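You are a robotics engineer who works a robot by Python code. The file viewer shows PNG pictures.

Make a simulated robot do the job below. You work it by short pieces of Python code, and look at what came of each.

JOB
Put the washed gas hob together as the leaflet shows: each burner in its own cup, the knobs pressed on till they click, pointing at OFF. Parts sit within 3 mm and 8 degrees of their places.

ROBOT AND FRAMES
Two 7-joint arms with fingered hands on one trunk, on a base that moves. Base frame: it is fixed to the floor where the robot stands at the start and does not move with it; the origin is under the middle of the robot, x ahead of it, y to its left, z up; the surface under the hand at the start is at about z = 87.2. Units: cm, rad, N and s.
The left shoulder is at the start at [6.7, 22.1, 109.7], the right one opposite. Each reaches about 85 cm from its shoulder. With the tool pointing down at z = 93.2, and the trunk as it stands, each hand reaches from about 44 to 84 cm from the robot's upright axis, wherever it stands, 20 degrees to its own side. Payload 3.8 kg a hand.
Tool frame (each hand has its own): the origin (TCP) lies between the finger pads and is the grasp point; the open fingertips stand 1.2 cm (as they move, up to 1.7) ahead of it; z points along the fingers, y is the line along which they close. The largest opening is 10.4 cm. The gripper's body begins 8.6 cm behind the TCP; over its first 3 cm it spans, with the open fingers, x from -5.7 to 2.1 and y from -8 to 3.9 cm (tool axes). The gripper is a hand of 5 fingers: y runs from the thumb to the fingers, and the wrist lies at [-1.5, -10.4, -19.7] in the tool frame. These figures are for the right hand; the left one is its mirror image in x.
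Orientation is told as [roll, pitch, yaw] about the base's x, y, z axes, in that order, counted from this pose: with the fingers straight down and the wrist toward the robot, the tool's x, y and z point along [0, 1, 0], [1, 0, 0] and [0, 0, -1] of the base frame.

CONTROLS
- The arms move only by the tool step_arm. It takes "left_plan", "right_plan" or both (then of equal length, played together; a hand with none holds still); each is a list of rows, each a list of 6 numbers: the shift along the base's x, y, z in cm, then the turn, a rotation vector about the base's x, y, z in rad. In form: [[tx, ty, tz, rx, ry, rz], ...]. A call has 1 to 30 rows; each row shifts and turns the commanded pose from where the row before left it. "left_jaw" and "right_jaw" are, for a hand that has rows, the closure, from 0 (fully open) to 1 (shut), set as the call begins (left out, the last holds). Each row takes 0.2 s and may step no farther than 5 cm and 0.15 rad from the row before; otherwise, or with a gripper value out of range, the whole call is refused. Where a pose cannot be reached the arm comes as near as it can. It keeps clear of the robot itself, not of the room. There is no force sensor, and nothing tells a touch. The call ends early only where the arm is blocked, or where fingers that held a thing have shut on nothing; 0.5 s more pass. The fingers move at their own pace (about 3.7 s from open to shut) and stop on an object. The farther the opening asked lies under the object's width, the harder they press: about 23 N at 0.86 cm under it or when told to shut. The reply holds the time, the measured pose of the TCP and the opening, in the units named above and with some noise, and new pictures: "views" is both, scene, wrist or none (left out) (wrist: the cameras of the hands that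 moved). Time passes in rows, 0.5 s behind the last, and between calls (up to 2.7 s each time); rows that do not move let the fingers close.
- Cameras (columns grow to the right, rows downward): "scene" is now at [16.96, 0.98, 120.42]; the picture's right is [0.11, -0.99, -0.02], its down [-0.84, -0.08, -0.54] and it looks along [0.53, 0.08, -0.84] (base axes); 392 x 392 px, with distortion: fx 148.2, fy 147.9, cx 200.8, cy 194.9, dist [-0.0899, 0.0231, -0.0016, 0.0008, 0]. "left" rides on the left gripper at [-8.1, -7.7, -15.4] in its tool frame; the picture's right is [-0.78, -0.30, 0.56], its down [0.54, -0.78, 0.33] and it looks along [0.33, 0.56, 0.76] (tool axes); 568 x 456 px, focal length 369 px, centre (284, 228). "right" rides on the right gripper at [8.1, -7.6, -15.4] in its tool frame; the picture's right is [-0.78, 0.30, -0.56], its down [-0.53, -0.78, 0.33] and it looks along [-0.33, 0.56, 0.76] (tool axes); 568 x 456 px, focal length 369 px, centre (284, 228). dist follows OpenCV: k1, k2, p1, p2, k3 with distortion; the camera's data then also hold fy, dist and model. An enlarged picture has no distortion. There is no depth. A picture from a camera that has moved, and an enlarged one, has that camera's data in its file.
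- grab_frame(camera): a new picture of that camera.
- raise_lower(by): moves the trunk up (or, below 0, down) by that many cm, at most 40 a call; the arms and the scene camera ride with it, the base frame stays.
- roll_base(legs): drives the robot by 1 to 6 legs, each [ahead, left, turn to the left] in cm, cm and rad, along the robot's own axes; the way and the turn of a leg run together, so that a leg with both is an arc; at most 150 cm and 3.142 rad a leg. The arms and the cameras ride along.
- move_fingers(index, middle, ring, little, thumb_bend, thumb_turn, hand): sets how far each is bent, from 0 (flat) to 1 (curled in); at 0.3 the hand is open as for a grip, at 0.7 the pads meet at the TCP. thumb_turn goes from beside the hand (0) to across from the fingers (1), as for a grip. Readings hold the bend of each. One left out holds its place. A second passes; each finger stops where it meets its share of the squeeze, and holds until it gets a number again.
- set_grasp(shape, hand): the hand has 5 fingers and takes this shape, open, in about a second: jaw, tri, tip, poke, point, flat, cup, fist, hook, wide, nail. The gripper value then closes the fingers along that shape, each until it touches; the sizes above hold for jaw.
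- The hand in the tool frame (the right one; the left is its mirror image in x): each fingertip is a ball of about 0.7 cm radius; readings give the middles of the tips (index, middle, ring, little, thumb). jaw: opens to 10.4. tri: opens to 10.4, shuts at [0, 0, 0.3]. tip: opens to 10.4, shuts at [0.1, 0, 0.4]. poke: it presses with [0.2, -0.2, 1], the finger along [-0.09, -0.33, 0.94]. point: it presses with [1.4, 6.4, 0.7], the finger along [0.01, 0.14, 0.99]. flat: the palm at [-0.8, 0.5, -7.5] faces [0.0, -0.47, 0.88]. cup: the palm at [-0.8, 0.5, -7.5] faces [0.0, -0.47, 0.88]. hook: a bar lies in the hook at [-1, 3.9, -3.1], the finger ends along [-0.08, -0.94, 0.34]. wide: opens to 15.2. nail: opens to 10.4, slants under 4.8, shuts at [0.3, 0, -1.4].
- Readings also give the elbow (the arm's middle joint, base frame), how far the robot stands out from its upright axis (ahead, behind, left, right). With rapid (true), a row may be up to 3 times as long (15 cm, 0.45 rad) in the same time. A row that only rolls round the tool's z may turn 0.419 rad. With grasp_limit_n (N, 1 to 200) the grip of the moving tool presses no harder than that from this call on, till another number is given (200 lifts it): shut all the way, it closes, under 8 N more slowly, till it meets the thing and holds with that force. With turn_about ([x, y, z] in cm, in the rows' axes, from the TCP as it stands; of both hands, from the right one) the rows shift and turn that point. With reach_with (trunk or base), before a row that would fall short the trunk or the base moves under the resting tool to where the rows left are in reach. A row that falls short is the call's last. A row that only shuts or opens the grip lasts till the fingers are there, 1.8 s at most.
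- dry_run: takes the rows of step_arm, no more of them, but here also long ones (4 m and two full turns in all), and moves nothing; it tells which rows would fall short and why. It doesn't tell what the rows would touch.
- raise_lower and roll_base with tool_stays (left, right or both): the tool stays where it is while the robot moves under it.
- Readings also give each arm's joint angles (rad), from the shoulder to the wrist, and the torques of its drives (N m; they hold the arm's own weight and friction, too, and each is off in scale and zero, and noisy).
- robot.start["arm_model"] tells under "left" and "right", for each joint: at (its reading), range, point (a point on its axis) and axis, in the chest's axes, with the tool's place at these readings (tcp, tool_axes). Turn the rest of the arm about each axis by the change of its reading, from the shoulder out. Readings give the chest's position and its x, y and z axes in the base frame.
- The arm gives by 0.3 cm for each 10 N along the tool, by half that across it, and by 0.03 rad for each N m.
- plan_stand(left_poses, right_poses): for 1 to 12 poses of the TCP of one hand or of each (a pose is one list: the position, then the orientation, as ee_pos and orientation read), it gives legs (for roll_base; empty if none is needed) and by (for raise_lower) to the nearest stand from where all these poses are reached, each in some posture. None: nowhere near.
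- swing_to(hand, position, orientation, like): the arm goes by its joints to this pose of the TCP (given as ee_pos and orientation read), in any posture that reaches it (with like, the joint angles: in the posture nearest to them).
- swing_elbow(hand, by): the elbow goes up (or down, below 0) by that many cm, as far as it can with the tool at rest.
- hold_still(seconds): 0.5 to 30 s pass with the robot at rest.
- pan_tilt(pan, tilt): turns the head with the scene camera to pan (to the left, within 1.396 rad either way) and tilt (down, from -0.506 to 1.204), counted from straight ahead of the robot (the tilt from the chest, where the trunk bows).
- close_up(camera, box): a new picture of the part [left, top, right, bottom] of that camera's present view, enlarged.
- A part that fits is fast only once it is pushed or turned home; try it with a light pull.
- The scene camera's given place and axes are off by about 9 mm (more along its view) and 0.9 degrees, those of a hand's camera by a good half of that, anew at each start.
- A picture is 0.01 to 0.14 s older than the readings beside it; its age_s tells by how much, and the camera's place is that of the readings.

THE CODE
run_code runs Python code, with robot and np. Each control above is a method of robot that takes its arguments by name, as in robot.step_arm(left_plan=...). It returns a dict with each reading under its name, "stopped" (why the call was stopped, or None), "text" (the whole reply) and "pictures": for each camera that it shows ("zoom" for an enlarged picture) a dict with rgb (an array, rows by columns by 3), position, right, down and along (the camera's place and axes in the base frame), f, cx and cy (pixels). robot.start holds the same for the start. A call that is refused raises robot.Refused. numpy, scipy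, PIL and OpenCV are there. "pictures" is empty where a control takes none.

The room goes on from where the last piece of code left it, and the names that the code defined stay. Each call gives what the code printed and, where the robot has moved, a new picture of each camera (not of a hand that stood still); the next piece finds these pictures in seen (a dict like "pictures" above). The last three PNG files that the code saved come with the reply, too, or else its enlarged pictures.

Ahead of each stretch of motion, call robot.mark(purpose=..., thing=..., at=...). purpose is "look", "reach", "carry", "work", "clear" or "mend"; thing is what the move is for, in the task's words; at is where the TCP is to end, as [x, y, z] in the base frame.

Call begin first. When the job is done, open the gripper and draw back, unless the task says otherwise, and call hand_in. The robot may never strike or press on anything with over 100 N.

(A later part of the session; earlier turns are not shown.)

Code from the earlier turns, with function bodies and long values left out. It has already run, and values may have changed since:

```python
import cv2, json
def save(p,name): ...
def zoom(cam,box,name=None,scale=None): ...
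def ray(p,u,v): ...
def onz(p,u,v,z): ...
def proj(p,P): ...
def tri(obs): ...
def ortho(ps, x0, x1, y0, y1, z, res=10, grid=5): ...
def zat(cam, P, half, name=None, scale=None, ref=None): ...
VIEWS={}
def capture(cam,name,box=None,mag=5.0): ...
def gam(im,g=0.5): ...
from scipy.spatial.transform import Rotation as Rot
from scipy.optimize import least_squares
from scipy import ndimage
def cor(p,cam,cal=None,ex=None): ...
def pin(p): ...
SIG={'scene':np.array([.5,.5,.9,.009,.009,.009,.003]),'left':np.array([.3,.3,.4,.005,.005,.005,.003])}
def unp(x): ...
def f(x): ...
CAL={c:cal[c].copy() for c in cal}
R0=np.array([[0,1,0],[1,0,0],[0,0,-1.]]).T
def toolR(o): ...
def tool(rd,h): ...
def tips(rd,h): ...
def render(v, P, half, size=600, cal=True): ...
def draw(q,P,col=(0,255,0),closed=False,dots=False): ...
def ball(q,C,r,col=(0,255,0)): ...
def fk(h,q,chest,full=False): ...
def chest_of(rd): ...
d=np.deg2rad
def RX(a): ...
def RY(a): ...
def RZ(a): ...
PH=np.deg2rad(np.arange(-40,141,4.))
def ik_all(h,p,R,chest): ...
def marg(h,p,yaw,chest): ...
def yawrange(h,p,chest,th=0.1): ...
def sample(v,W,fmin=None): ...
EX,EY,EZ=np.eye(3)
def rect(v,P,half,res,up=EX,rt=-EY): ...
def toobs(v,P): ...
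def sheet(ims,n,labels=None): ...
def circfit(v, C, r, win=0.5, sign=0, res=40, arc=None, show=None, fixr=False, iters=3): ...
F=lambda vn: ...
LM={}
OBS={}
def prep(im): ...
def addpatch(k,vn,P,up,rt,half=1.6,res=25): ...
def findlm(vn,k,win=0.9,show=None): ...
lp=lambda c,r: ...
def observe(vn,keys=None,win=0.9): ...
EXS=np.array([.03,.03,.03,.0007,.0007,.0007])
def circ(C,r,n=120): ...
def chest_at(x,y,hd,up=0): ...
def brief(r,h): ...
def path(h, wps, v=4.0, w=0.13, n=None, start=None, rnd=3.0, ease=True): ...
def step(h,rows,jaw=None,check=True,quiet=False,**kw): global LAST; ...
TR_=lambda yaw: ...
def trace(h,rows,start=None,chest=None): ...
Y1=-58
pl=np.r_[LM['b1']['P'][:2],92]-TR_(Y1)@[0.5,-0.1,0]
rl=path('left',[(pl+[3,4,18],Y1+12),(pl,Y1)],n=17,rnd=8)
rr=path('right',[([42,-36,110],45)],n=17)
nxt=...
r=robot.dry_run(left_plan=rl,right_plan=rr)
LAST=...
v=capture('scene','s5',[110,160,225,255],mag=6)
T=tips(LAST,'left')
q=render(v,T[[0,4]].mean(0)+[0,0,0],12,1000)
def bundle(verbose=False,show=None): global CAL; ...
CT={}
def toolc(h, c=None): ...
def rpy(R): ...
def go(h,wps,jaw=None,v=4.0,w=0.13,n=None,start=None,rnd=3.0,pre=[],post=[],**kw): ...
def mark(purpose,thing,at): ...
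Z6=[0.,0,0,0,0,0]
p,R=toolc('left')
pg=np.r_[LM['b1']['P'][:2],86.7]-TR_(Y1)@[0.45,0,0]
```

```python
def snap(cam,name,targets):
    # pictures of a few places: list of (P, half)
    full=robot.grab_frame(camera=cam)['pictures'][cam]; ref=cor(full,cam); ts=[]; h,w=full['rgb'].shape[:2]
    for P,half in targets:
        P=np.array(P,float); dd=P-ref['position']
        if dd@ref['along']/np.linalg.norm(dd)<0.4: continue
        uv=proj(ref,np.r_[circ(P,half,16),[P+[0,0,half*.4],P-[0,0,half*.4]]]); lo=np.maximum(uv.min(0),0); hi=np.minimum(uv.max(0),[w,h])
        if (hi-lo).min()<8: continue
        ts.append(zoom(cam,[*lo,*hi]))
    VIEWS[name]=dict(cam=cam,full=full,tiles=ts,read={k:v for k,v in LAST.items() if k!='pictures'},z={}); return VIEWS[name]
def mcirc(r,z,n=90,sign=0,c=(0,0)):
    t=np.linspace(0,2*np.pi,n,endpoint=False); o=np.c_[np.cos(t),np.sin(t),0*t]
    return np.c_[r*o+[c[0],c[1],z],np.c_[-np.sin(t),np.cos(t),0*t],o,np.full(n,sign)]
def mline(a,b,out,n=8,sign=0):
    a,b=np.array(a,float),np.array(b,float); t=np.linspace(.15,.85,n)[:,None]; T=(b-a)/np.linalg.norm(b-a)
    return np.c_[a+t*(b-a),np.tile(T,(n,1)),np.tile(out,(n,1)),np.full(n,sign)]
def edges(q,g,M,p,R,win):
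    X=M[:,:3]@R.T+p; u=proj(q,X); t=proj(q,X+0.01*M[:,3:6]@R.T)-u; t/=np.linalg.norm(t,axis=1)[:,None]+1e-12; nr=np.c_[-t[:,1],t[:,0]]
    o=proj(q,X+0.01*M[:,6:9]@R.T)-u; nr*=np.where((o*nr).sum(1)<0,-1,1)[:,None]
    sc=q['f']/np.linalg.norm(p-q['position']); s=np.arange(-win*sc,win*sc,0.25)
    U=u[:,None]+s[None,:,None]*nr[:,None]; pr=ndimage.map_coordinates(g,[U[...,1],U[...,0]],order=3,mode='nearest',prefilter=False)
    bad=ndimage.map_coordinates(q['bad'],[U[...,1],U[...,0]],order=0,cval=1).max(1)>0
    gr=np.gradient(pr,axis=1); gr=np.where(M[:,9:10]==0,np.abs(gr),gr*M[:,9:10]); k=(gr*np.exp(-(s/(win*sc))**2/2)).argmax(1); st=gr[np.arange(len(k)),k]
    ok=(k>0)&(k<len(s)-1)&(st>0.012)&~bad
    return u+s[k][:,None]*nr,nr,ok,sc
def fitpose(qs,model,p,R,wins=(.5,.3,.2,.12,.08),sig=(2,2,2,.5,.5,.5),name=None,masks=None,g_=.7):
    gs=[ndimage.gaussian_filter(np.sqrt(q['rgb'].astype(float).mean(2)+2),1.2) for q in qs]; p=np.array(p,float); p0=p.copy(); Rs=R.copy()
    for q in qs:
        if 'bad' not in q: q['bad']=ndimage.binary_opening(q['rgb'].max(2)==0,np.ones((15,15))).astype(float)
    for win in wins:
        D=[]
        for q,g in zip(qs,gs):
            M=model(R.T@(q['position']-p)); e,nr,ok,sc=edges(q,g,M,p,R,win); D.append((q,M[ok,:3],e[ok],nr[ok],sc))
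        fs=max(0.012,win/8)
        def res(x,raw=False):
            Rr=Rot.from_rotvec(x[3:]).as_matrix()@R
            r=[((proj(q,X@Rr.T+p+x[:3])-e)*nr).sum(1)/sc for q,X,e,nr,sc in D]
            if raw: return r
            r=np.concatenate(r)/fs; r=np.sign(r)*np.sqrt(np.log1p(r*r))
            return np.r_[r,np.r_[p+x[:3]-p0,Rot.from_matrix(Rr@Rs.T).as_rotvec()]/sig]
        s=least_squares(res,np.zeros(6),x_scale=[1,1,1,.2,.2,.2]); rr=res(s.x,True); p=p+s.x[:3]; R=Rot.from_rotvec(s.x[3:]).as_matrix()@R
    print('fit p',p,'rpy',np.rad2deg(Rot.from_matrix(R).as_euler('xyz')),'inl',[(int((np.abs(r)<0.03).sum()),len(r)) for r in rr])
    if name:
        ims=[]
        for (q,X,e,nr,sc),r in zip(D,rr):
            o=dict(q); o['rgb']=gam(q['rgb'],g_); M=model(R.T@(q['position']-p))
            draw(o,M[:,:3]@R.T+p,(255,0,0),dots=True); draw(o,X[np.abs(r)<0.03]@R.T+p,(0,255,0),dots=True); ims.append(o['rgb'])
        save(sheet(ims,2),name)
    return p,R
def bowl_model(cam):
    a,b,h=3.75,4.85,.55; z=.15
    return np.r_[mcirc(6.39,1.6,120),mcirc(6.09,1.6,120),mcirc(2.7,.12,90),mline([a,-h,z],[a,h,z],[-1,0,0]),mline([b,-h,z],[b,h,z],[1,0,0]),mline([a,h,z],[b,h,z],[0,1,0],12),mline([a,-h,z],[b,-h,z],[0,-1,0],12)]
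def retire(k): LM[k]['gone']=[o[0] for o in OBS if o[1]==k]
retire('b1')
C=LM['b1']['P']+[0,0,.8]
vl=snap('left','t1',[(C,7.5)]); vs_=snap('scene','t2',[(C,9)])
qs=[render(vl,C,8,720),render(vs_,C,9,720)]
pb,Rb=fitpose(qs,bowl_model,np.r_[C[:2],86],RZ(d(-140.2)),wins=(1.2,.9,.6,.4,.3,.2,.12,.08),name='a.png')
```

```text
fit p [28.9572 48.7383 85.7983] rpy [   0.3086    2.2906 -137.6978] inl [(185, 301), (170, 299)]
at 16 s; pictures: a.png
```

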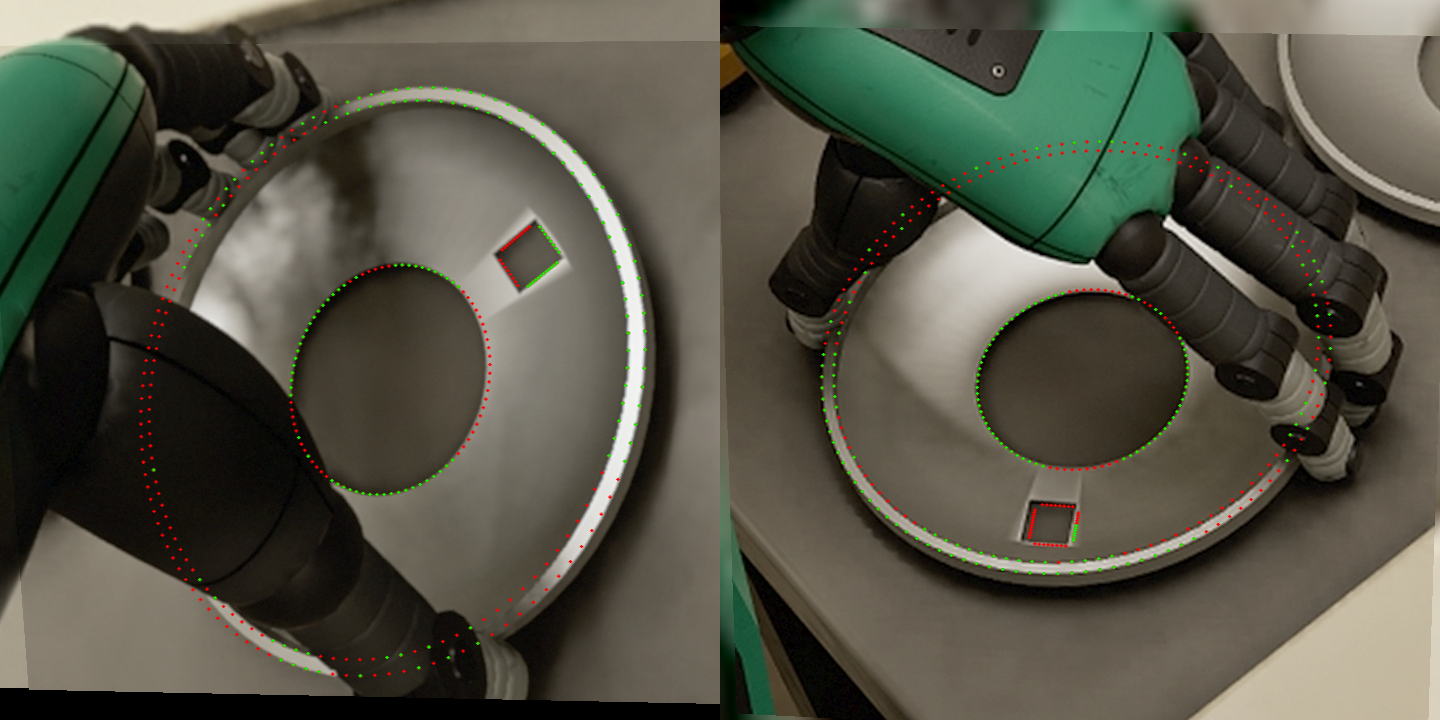

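```python
q0=[render(VIEWS[n],C,8,720) for n in('l3','s5','l0','s2')]
fitpose(q0,bowl_model,np.r_[C[:2],86],RZ(d(-140.2)),wins=(.15,.12,.08,.08),name='a.png')
for vn in('l3','l0','l1'):
    v=VIEWS[vn]
    for r_,z_,sg in[(6.39,87.6,-1),(6.09,87.6,1),(2.7,86.12,1)]:
        print(vn,circfit(v,np.r_[C[:2],z_],r_,.15,sg))
ims=[]
for vn in('l3','l0','s5'):
    a=d(-140.2); e=np.array([np.cos(a),np.sin(a),0]); im,_,_=rect(VIEWS[vn],np.r_[C[:2],86.15]+4.3*e,1.5,140,e,np.cross(e,EZ)); im=gam(im,.7)
    cv2.rectangle(im,(210-77,210-77),(210+77,210+77),(0,255,0),1); ims.append(im)
save(sheet(ims,3),'b.png')
pb,Rb=fitpose(qs,bowl_model,np.r_[C[:2],86],RZ(d(-139)),wins=(.15,.15,.12,.08,.08),name='c.png')
```

```text
fit p [28.9323 48.5147 85.9187] rpy [   2.0133    0.6028 -140.0437] inl [(215, 318), (165, 352), (305, 370), (200, 329)]
l3 (array([28.765 , 48.5601, 87.6   ]), np.float64(6.328174404121865), np.float64(0.7222222222222222), np.float64(0.004648512094424331))
l3 (array([28.7673, 48.5687, 87.6   ]), np.float64(6.054621951966319), np.float64(0.7777777777777778), np.float64(0.004425448488086066))
l3 (array([28.9176, 48.5404, 86.12  ]), np.float64(2.6988364433999297), np.float64(1.0), np.float64(0.0027490971842259234))
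l0 (array([28.9057, 48.4959, 87.6   ]), np.float64(6.380410663944519), np.float64(1.0), np.float64(0.004056171776599931))
l0 (array([28.8995, 48.4885, 87.6   ]), np.float64(6.085250205395602), np.float64(1.0), np.float64(0.005949700915136452))
l0 (array([28.9253, 48.5328, 86.12  ]), np.float64(2.6920369223169076), np.float64(1.0), np.float64(0.0021339019285963197))
l1 (array([28.9149, 48.5044, 87.6   ]), np.float64(6.390602856655951), np.float64(1.0), np.float64(0.004579468969051537))
l1 (array([28.9134, 48.4995, 87.6   ]), np.float64(6.086346242764049), np.float64(1.0), np.float64(0.009084663663025051))
l1 (array([28.9293, 48.5319, 86.12  ]), np.float64(2.684059934106618), np.float64(1.0), np.float64(0.003511499007781263))
fit p [28.9206 48.7347 85.8245] rpy [   1.3673    0.855  -138.2931] inl [(211, 315), (156, 292)]
at 16 s; pictures: a.png, b.png, c.png
```

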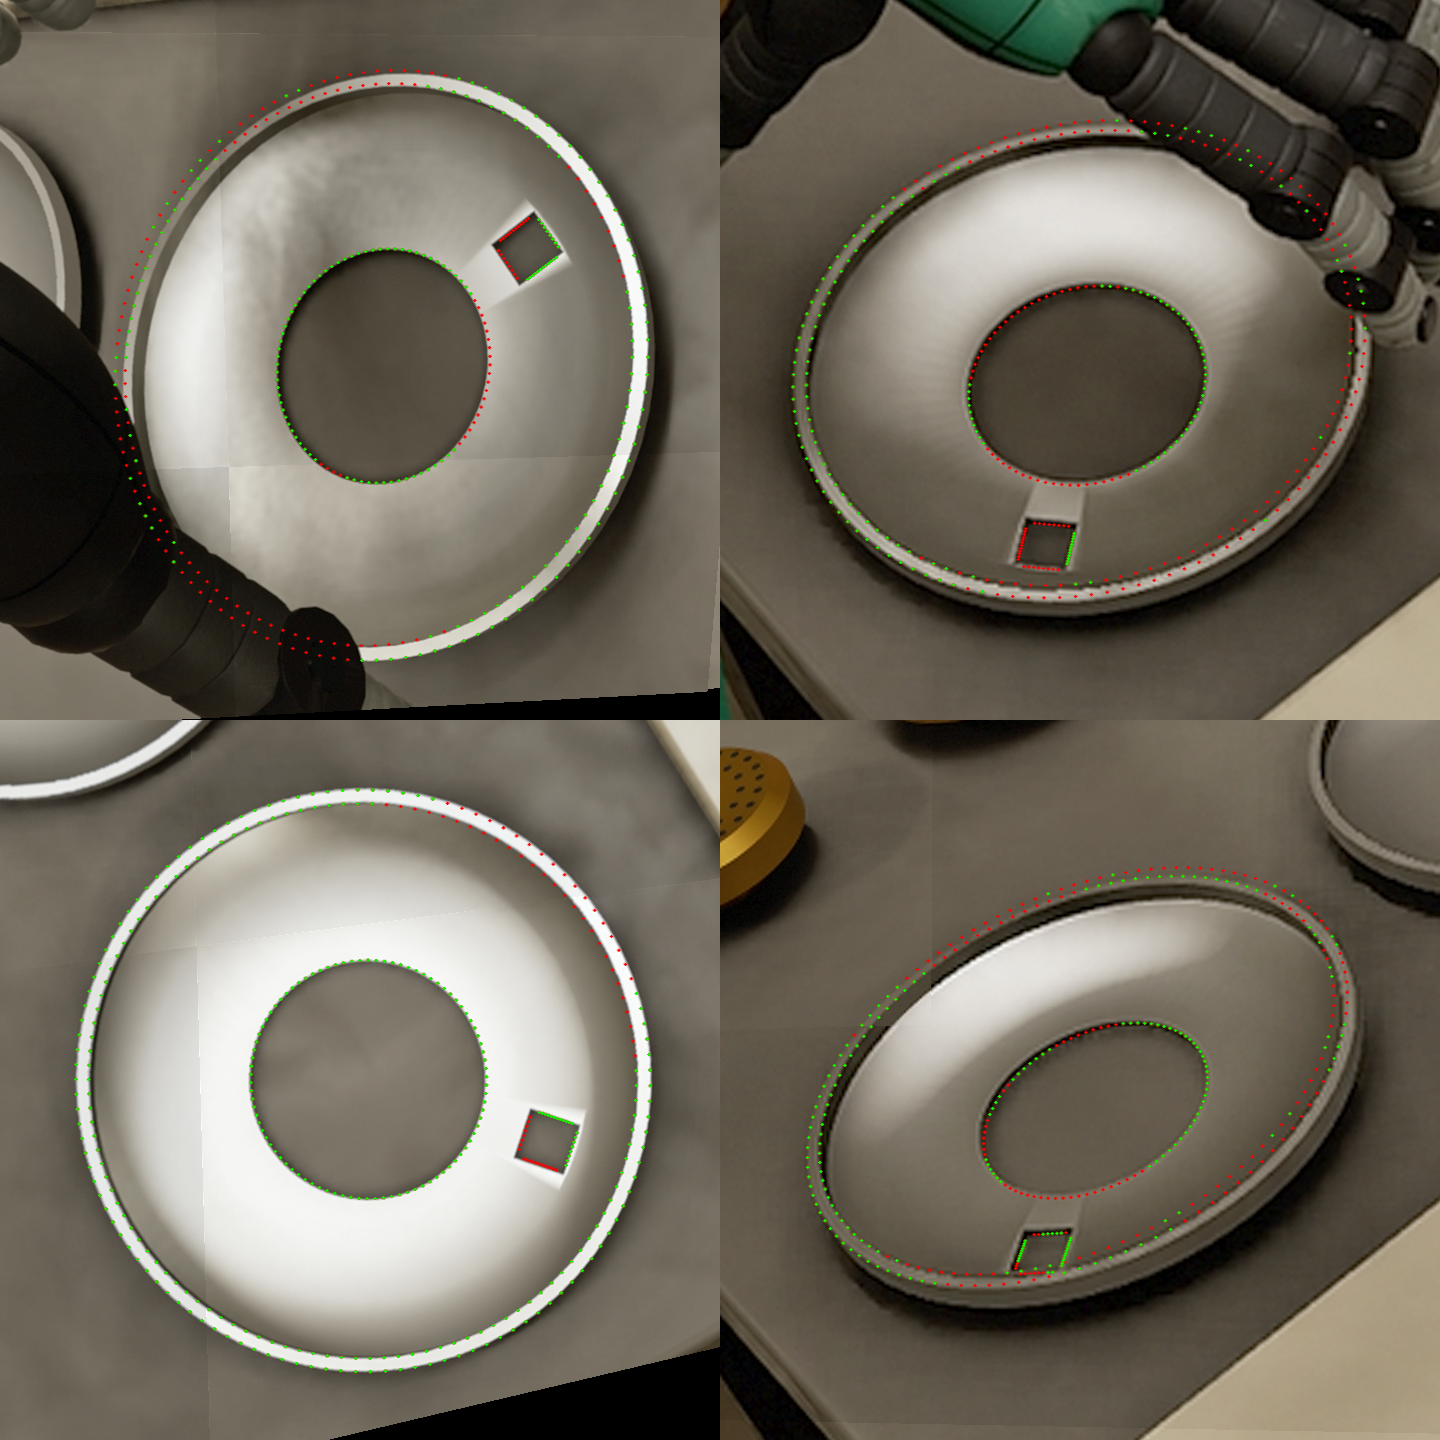

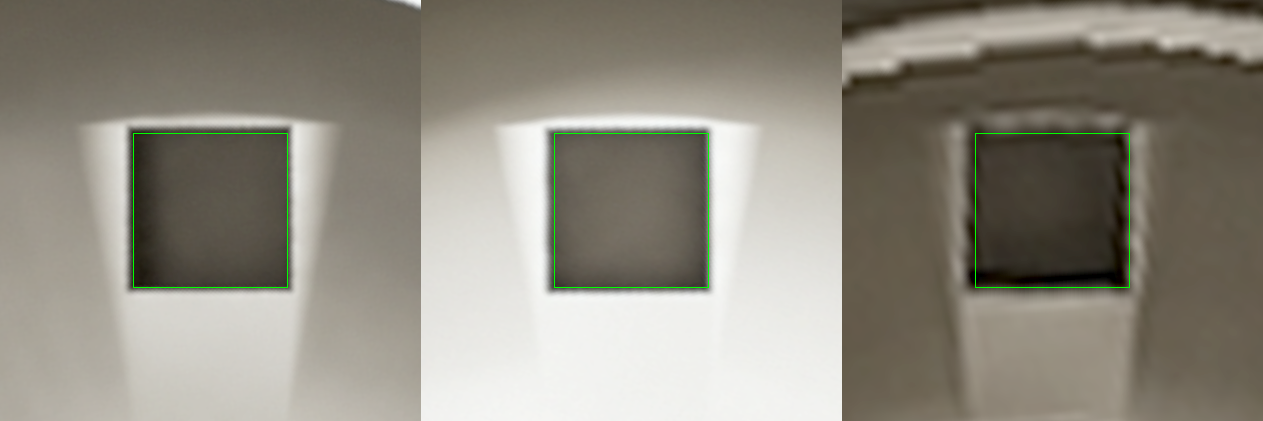

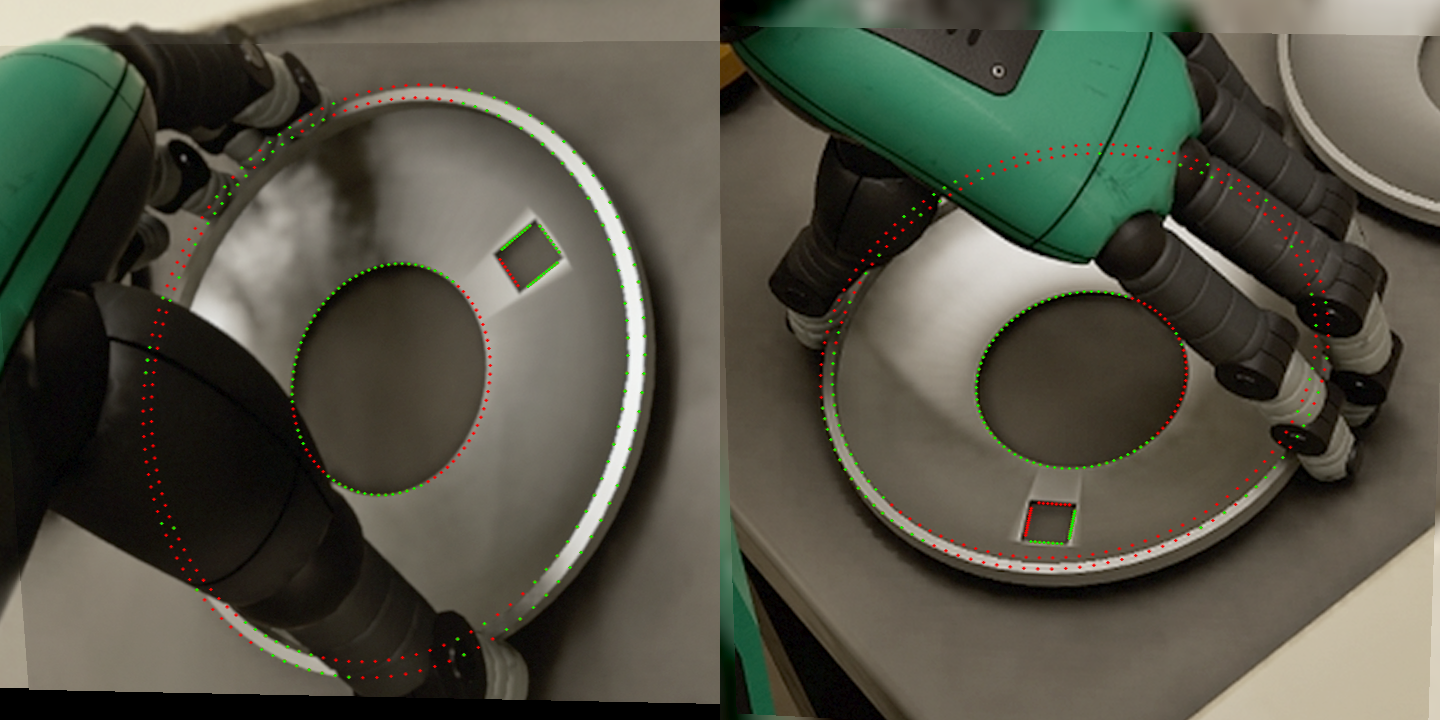

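```python
def bowl_model(cam):
    a,b,h=3.72,4.89,.585; z=.15
    return np.r_[mcirc(6.41,1.36,120),mcirc(6.12,1.36,120),mcirc(2.7,.13,90),mline([a,-h,z],[a,h,z],[-1,0,0]),mline([b,-h,z],[b,h,z],[1,0,0]),mline([a,h,z],[b,h,z],[0,1,0],12),mline([a,-h,z],[b,-h,z],[0,-1,0],12)]
fitpose(q0,bowl_model,np.r_[C[:2],86],RZ(d(-140.2)),wins=(.15,.12,.08,.08))
pb,Rb=fitpose(qs,bowl_model,np.r_[C[:2],86]+[0,.15,0],RZ(d(-139)),wins=(.15,.15,.12,.08,.08))
p,R=toolc('left'); HP,HR=R.T@(pb-p),R.T@Rb; print(HP)
def tool_for(Pw,Rw):
    Rt=Rw@HR.T; pt=np.array(Pw,float)-Rt@HP
    y=Rot.from_matrix(Rt@R0.T).as_euler('xyz')[2]; return pt,np.rad2deg(y),Rot.from_matrix(Rt@R0.T@RZ(-y)).as_rotvec()
tg=tool_for(np.r_[LM['c3']['P'][:2],91.0],RZ(np.pi)); print(tg)
mark('carry','drip bowl to the right cup',tg[0]-[0,0,3.8])
go('left',[(p+[0,0,3],Y1)],v=1.2)
def held(h,model,half,zc,wins,name='a.png',other=(),extra=[],**kw):
    global HP,HR,QS
    c=robot.grab_frame(camera=h)['pictures'][h]; p,R=toolc(h,c); pb=p+R@HP; Rb=R@HR; C=pb+Rb@[0,0,zc]
    QS=[render(snap(cam,'t_'+cam,[(C,half)]+extra),C,half,720) for cam in (h,'scene')+tuple(other)]
    pb,Rb=fitpose(QS,model,pb,Rb,wins=wins,name=name,**kw); HP,HR=R.T@(pb-p),R.T@Rb; print('  in hand',HP); return pb,Rb
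pb,Rb=held('left',bowl_model,8,.7,(.4,.25,.15,.15,.12,.08,.08))
```

```text
fit p [28.9263 48.5317 85.9675] rpy [   0.0276    0.0774 -140.0373] inl [(328, 343), (337, 362), (370, 370), (358, 369)]
fit p [28.9344 48.7157 85.8419] rpy [  -0.0014    0.4341 -139.048 ] inl [(232, 313), (260, 310)]
[0.4389 0.0042 0.842 ]
(array([40.4945, -5.3947, 91.8434]), np.float64(-98.94800168188748), array([-0.0029,  0.0037, -0.    ]))
t 17.1 stopped None | base [1.61, 7.94, 0.003] chest [0.5, 8.03, 125.09]
left [28.49, 48.57, 89.82] [  0.23   0.   -58.1 ] gap 11.94 wide [0.25, 0.25, 0.27, 0.31, 0.03, 0.97]
  tips [[-0.61, 6.75, -0.26], [1.08, 6.8, -0.09], [2.68, 6.38, -0.27], [4.3, 5.55, -1.93], [0.02, -6.97, -0.26]]
  q [-0.586, 0.634, 0.73, 2.044, 1.471, -1.513, -1.19] tq [2.5, 7.26, 5.91, 4.36, 0.78, 0.29, -0.05] elbow [-7.26, 49.01, 105.46]
["left joints allow a turn about the tool's z of: [2.618, -2.094]"]
  toolc [28.6359 48.3879 89.8347] [  0.2888  -0.1015 -58.1574] err [ 0.08   -0.0984  0.1526]
fit p [29.0419 48.6711 88.9667] rpy [   0.4157    2.2472 -139.3258] inl [(268, 316), (266, 338)]
  in hand [ 0.4899 -0.0279  0.8704]
at 17 s; pictures: scene, left, a.png
```

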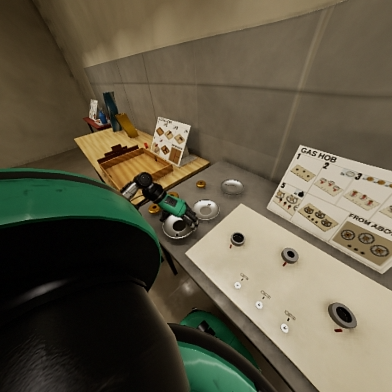

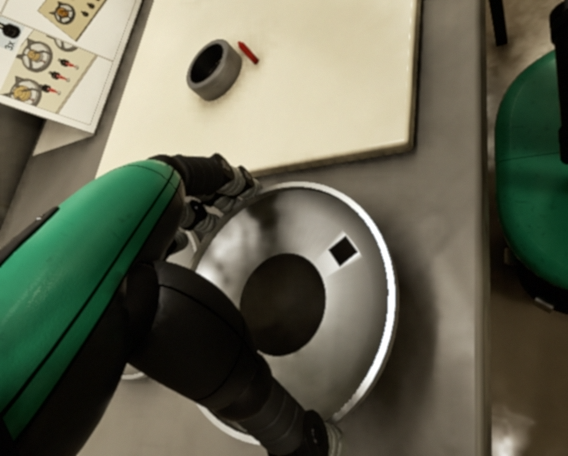

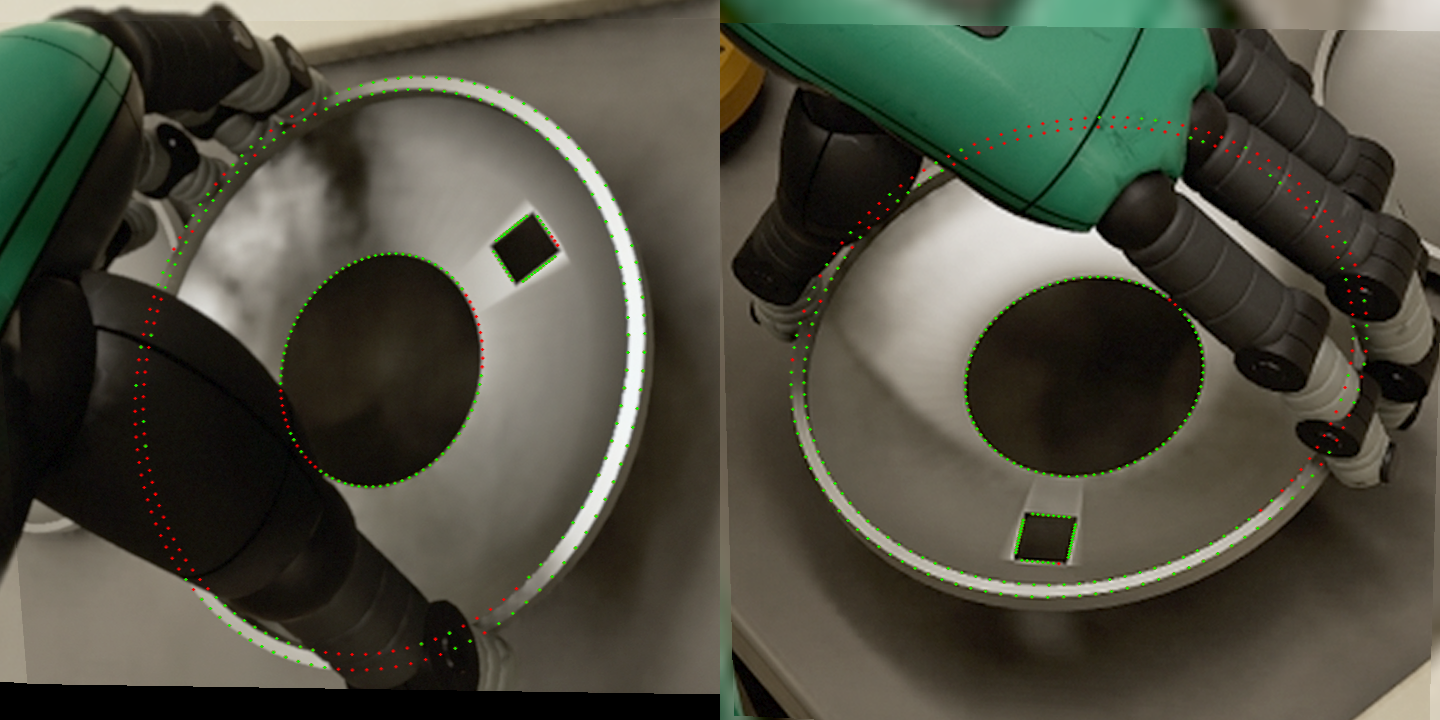

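```python
tg=tool_for(np.r_[LM['c3']['P'][:2],90.4],RZ(np.pi)); print(tg)
p,R=toolc('left')
go('left',[(p+[1,-4,5],Y1-4),(tg[0]+[-1,4,3.5],tg[1]+3,tg[2]),tg],v=3.5,rnd=4)
pb,Rb=held('left',bowl_model,8,.7,(.3,.2,.15,.12,.08,.08),other=('right',),extra=[(LM[k]['P'],3.5) for k in('c2','off3')])
print(pb-LM['c3']['P'])
for vn in('t_left','t_scene','t_right'):
    for k in('c3','c2','off3'):
        a=findlm(vn,k,.4); print(vn,k,None if a is None else a-LM[k]['P'])
```

```text
(array([40.4662, -5.4261, 91.2869]), np.float64(-98.82069786426692), array([ 0.0047,  0.0345, -0.    ]))
t 21.4 stopped None | base [1.61, 7.94, 0.003] chest [0.52, 8.02, 125.02]
left [40.36, -5.61, 91.12] [ -2.29   0.   -98.43] gap 11.92 wide [0.26, 0.26, 0.28, 0.29, 0.02, 0.97]
  tips [[-0.57, 6.71, -0.23], [1.08, 6.7, 0.04], [2.78, 6.31, -0.15], [4.28, 5.85, -2.02], [-0.07, -7.08, -0.38]]
  q [0.744, 0.066, -0.913, 1.508, 1.058, -1.414, -0.707] tq [12.93, -3.84, 4.98, 5.95, 0.45, 0.79, 0.03] elbow [24.55, 29.95, 103.39]
["left joints allow a turn about the tool's z of: [1.396, -1.745]"]
  toolc [40.3341 -5.5655 91.1074] [ -2.4682  -0.092  -98.5478] err [-0.1321 -0.1394 -0.1795]
fit p [40.7738 -5.5274 90.1887] rpy [  -0.0648   -2.1217 -179.3676] inl [(271, 320), (113, 274), (162, 286)]
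  in hand [ 0.4683 -0.1045  0.8991]
[-0.1505 -0.0579  1.2448]
t_left c3 [-0.0578  0.2418  0.    ]
t_left c2 None
t_left off3 None
t_scene c3 [ 0.0137 -0.0118  0.    ]
t_scene c2 [ 0.0137 -0.0036  0.    ]
t_scene off3 [ 0.0111 -0.0059  0.    ]
t_right c3 None
t_right c2 None
t_right off3 None
at 21 s; pictures: scene, left, a.png
```

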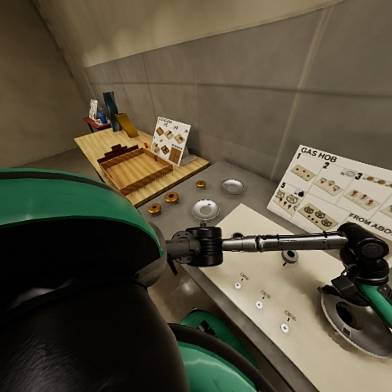

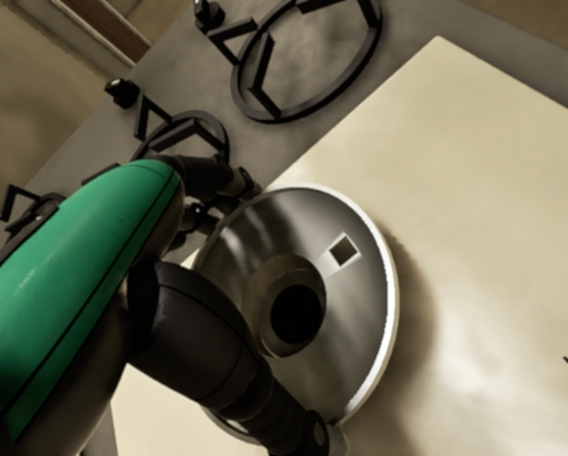

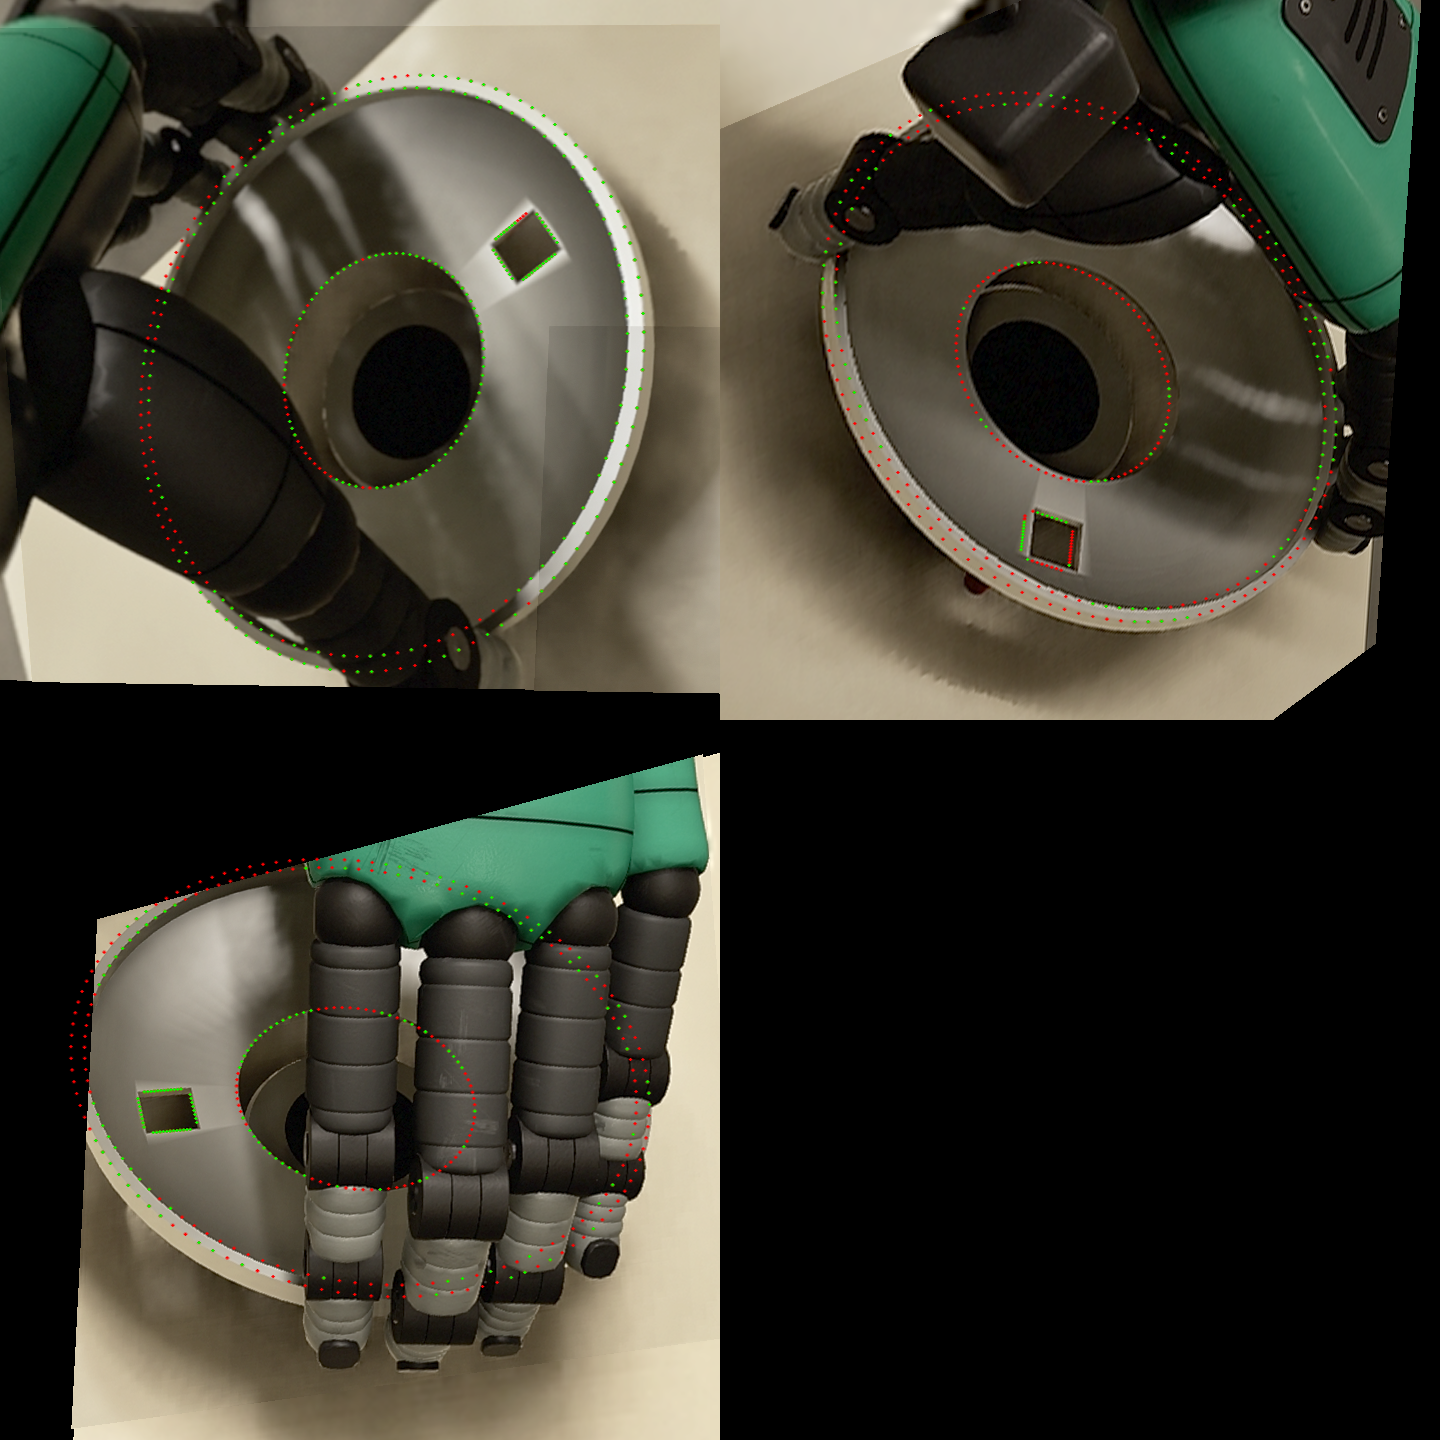

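```python
def anchor(vn,k,win=.5):
    v=VIEWS[vn]; v.pop('ex',None); ks=[k] if isinstance(k,str) else k
    for k in ks:
        a=findlm(vn,k,win)
        if a is None: continue
        e=LM[k]['P']-a; dr=a-F(vn)['position']; dr/=np.linalg.norm(dr); e-=dr*(e@dr); v['ex']=np.r_[e,0,0,0]
        print('  anchor',vn,k,e,LM[k].get('rs',{}).get(vn,'')); return True
    print('  anchor',vn,'none'); return False
def held(h,model,half,zc,wins,name='a.png',other=(),anc=None,**kw):
    global HP,HR,QS,OFFS
    c=robot.grab_frame(camera=h)['pictures'][h]; p,R=toolc(h,c); pb=p+R@HP; Rb=R@HR; C=pb+Rb@[0,0,zc]; QS=[]
    for cam in (h,'scene')+tuple(other):
        v=snap(cam,'t_'+cam,[(C,half)]+[(LM[k]['P'],3.2) for k in (anc or [])])
        if anc: anchor('t_'+cam,anc)
        QS.append(render(v,C,half,720))
    OFFS=VIEWS['t_'+h].get('ex',np.zeros(6))[:3]
    pb,Rb=fitpose(QS,model,pb+OFFS,Rb,wins=wins,name=name,**kw); HP,HR=R.T@(pb-OFFS-p),R.T@Rb; print('  in hand',HP,'tool',p,rpy(R)); return pb,Rb
pb,Rb=held('left',bowl_model,8,.7,(.3,.2,.15,.12,.08,.08),anc=['c3'],other=('right',))
print(pb-LM['c3']['P'])
```

```text
anchor t_left c3 [ 0.0174 -0.1907  0.0975] 1.6310973974452416
  anchor t_scene c3 [-0.0067  0.0068 -0.0069] 1.6449622912396606
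  anchor t_right none
fit p [40.7751 -5.6853 90.3404] rpy [  -0.3154   -2.1349 -179.783 ] inl [(266, 328), (266, 330), (191, 286)]
  in hand [ 0.4452 -0.1344  0.8458] tool [40.3341 -5.5655 91.1074] [ -2.4682  -0.092  -98.5478]
[-0.1492 -0.2158  1.3964]
at 21 s; pictures: a.png
```

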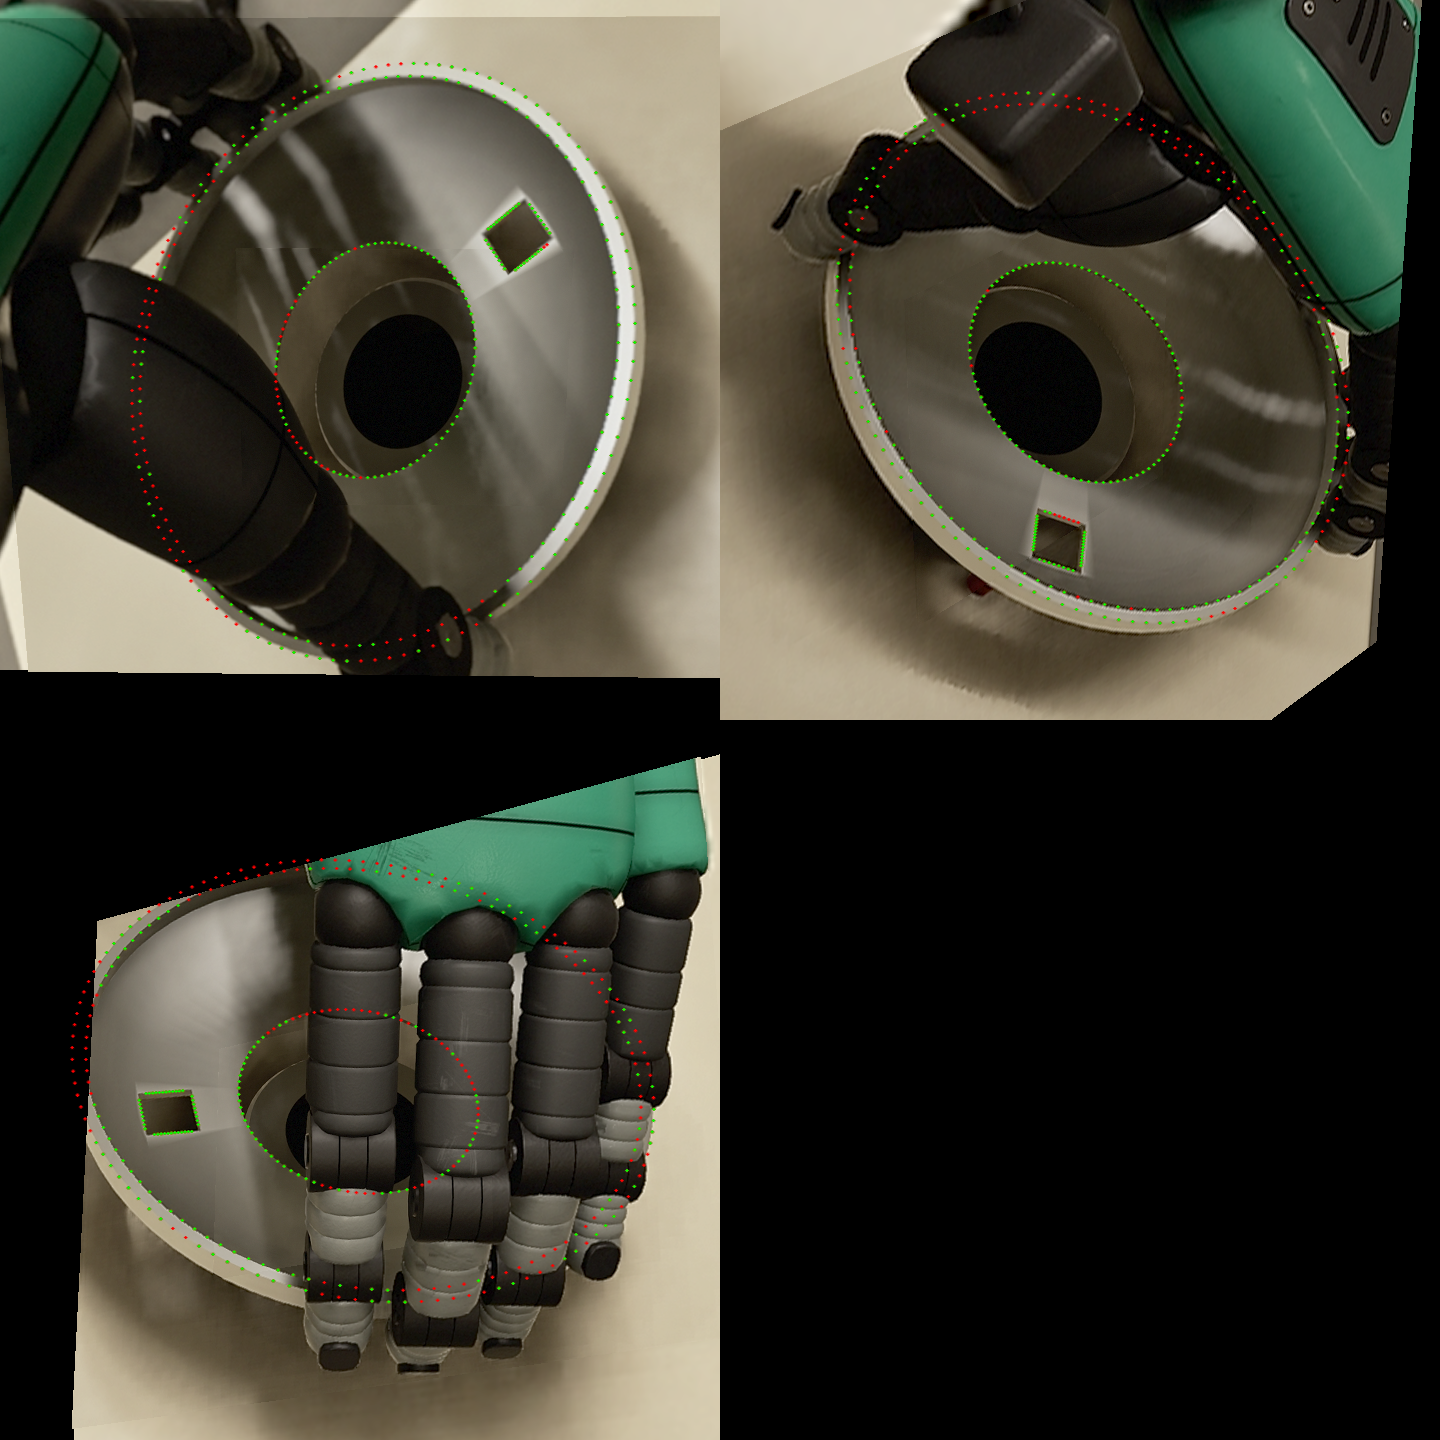

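```python
def target(Pw,Rw):
    t=tool_for(Pw,Rw); return (t[0]-OFFS,t[1],t[2])
tg=target(np.r_[LM['c3']['P'][:2],89.2],RZ(np.pi)); print(tg)
go('left',[tg],n=3)
pb,Rb=held('left',bowl_model,8,.7,(.2,.15,.12,.08,.08),anc=['c3'])
print(pb-LM['c3']['P'])
```

```text
(array([40.4511, -5.3435, 89.9509]), np.float64(-98.76210015405724), array([-0.0005,  0.0056, -0.    ]))
t 22.6 stopped None | base [1.61, 7.94, 0.003] chest [0.53, 8.01, 125.02]
left [40.4, -5.1, 89.93] [ -0.46   0.17 -99.06] gap 11.91 wide [0.26, 0.26, 0.28, 0.29, 0.02, 0.97]
  tips [[-0.57, 6.71, -0.23], [1.08, 6.7, 0.04], [2.78, 6.31, -0.15], [4.28, 5.85, -2.02], [-0.07, -7.08, -0.38]]
  q [0.724, 0.089, -0.927, 1.524, 1.033, -1.382, -0.735] tq [13.41, -4.02, 5.01, 5.72, 0.51, 0.63, 0.01] elbow [23.86, 30.39, 102.85]
["left joints allow a turn about the tool's z of: [1.396, -1.745]"]
  toolc [40.5754 -5.1837 89.947 ] [ -0.3972   0.2043 -99.0053] err [ 0.1243  0.1597 -0.004 ]
  anchor t_left c3 [-0.0934 -0.1272  0.0294] 1.6400364777082126
  anchor t_scene c3 [-0.005   0.0078 -0.0064] 1.6488103538031904
fit p [40.9361 -5.2225 89.1019] rpy [  -0.372    -0.0623 -179.9483] inl [(281, 322), (280, 336)]
  in hand [ 0.4407 -0.1553  0.872 ] tool [40.5754 -5.1837 89.947 ] [ -0.3972   0.2043 -99.0053]
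[0.0118 0.2471 0.158 ]
at 23 s; pictures: scene, left, a.png
```

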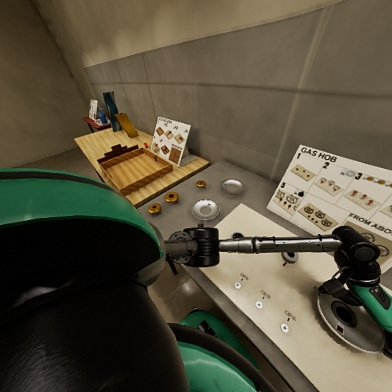

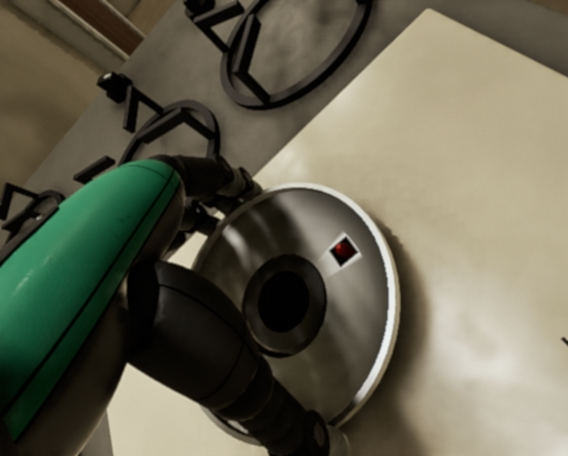

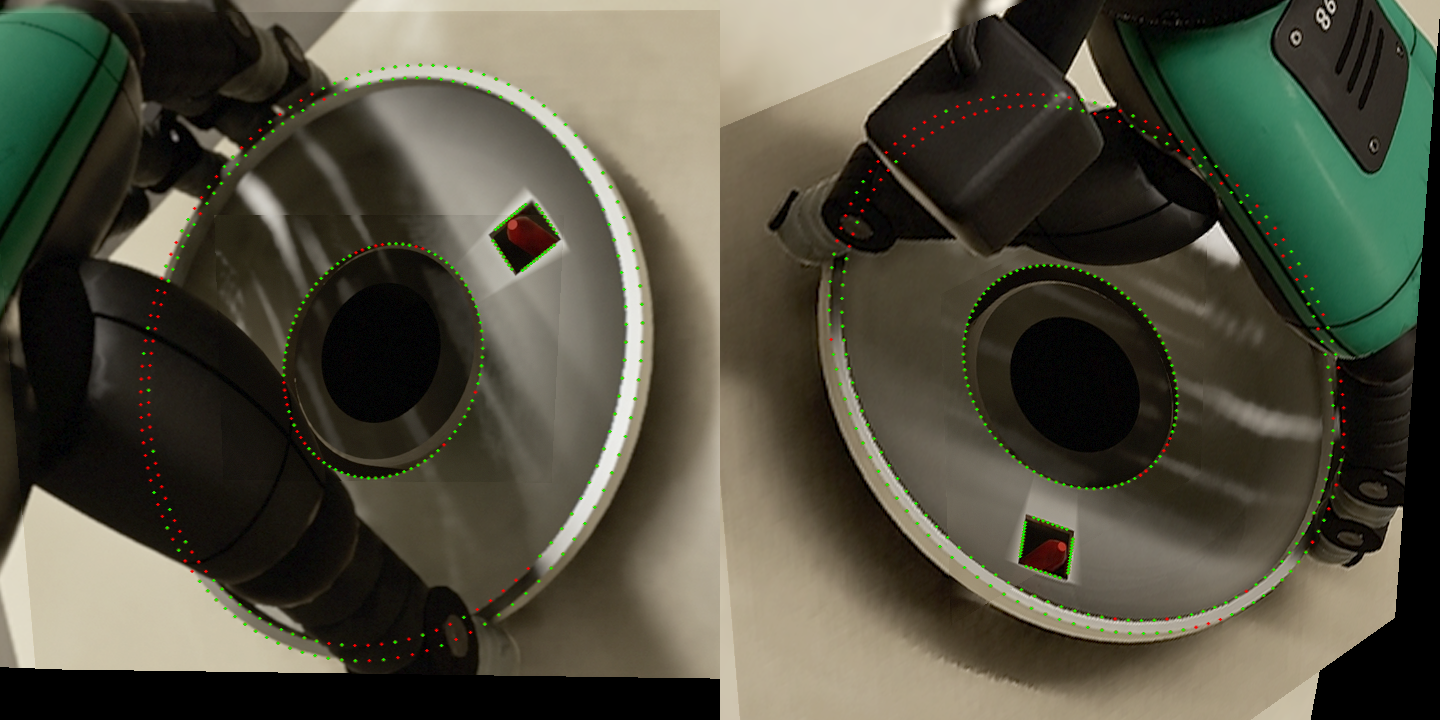

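```python
step('left',[[0,-0.22,0,0,0,0],[0,0,-0.15,0,0,0],[0,0,-0.3,0,0,0]],quiet=True)
pb,Rb=held('left',bowl_model,8,.7,(.2,.15,.12,.08,.08),anc=['c3'])
print(pb-LM['c3']['P'])
```

```text
anchor t_left c3 [-0.0837 -0.1702  0.0557] 1.624889595659553
  anchor t_scene c3 [-0.0007  0.0082 -0.0039] 1.6489692882438405
fit p [40.9334 -5.4906 88.5849] rpy [ -0.2186   0.2006 179.9853] inl [(276, 324), (262, 335)]
  in hand [ 0.449  -0.1495  0.8607] tool [40.5543 -5.404  89.3915] [ -0.3167   0.3306 -98.9258]
[ 0.0091 -0.021  -0.3591]
at 23 s; pictures: scene, left, a.png
```

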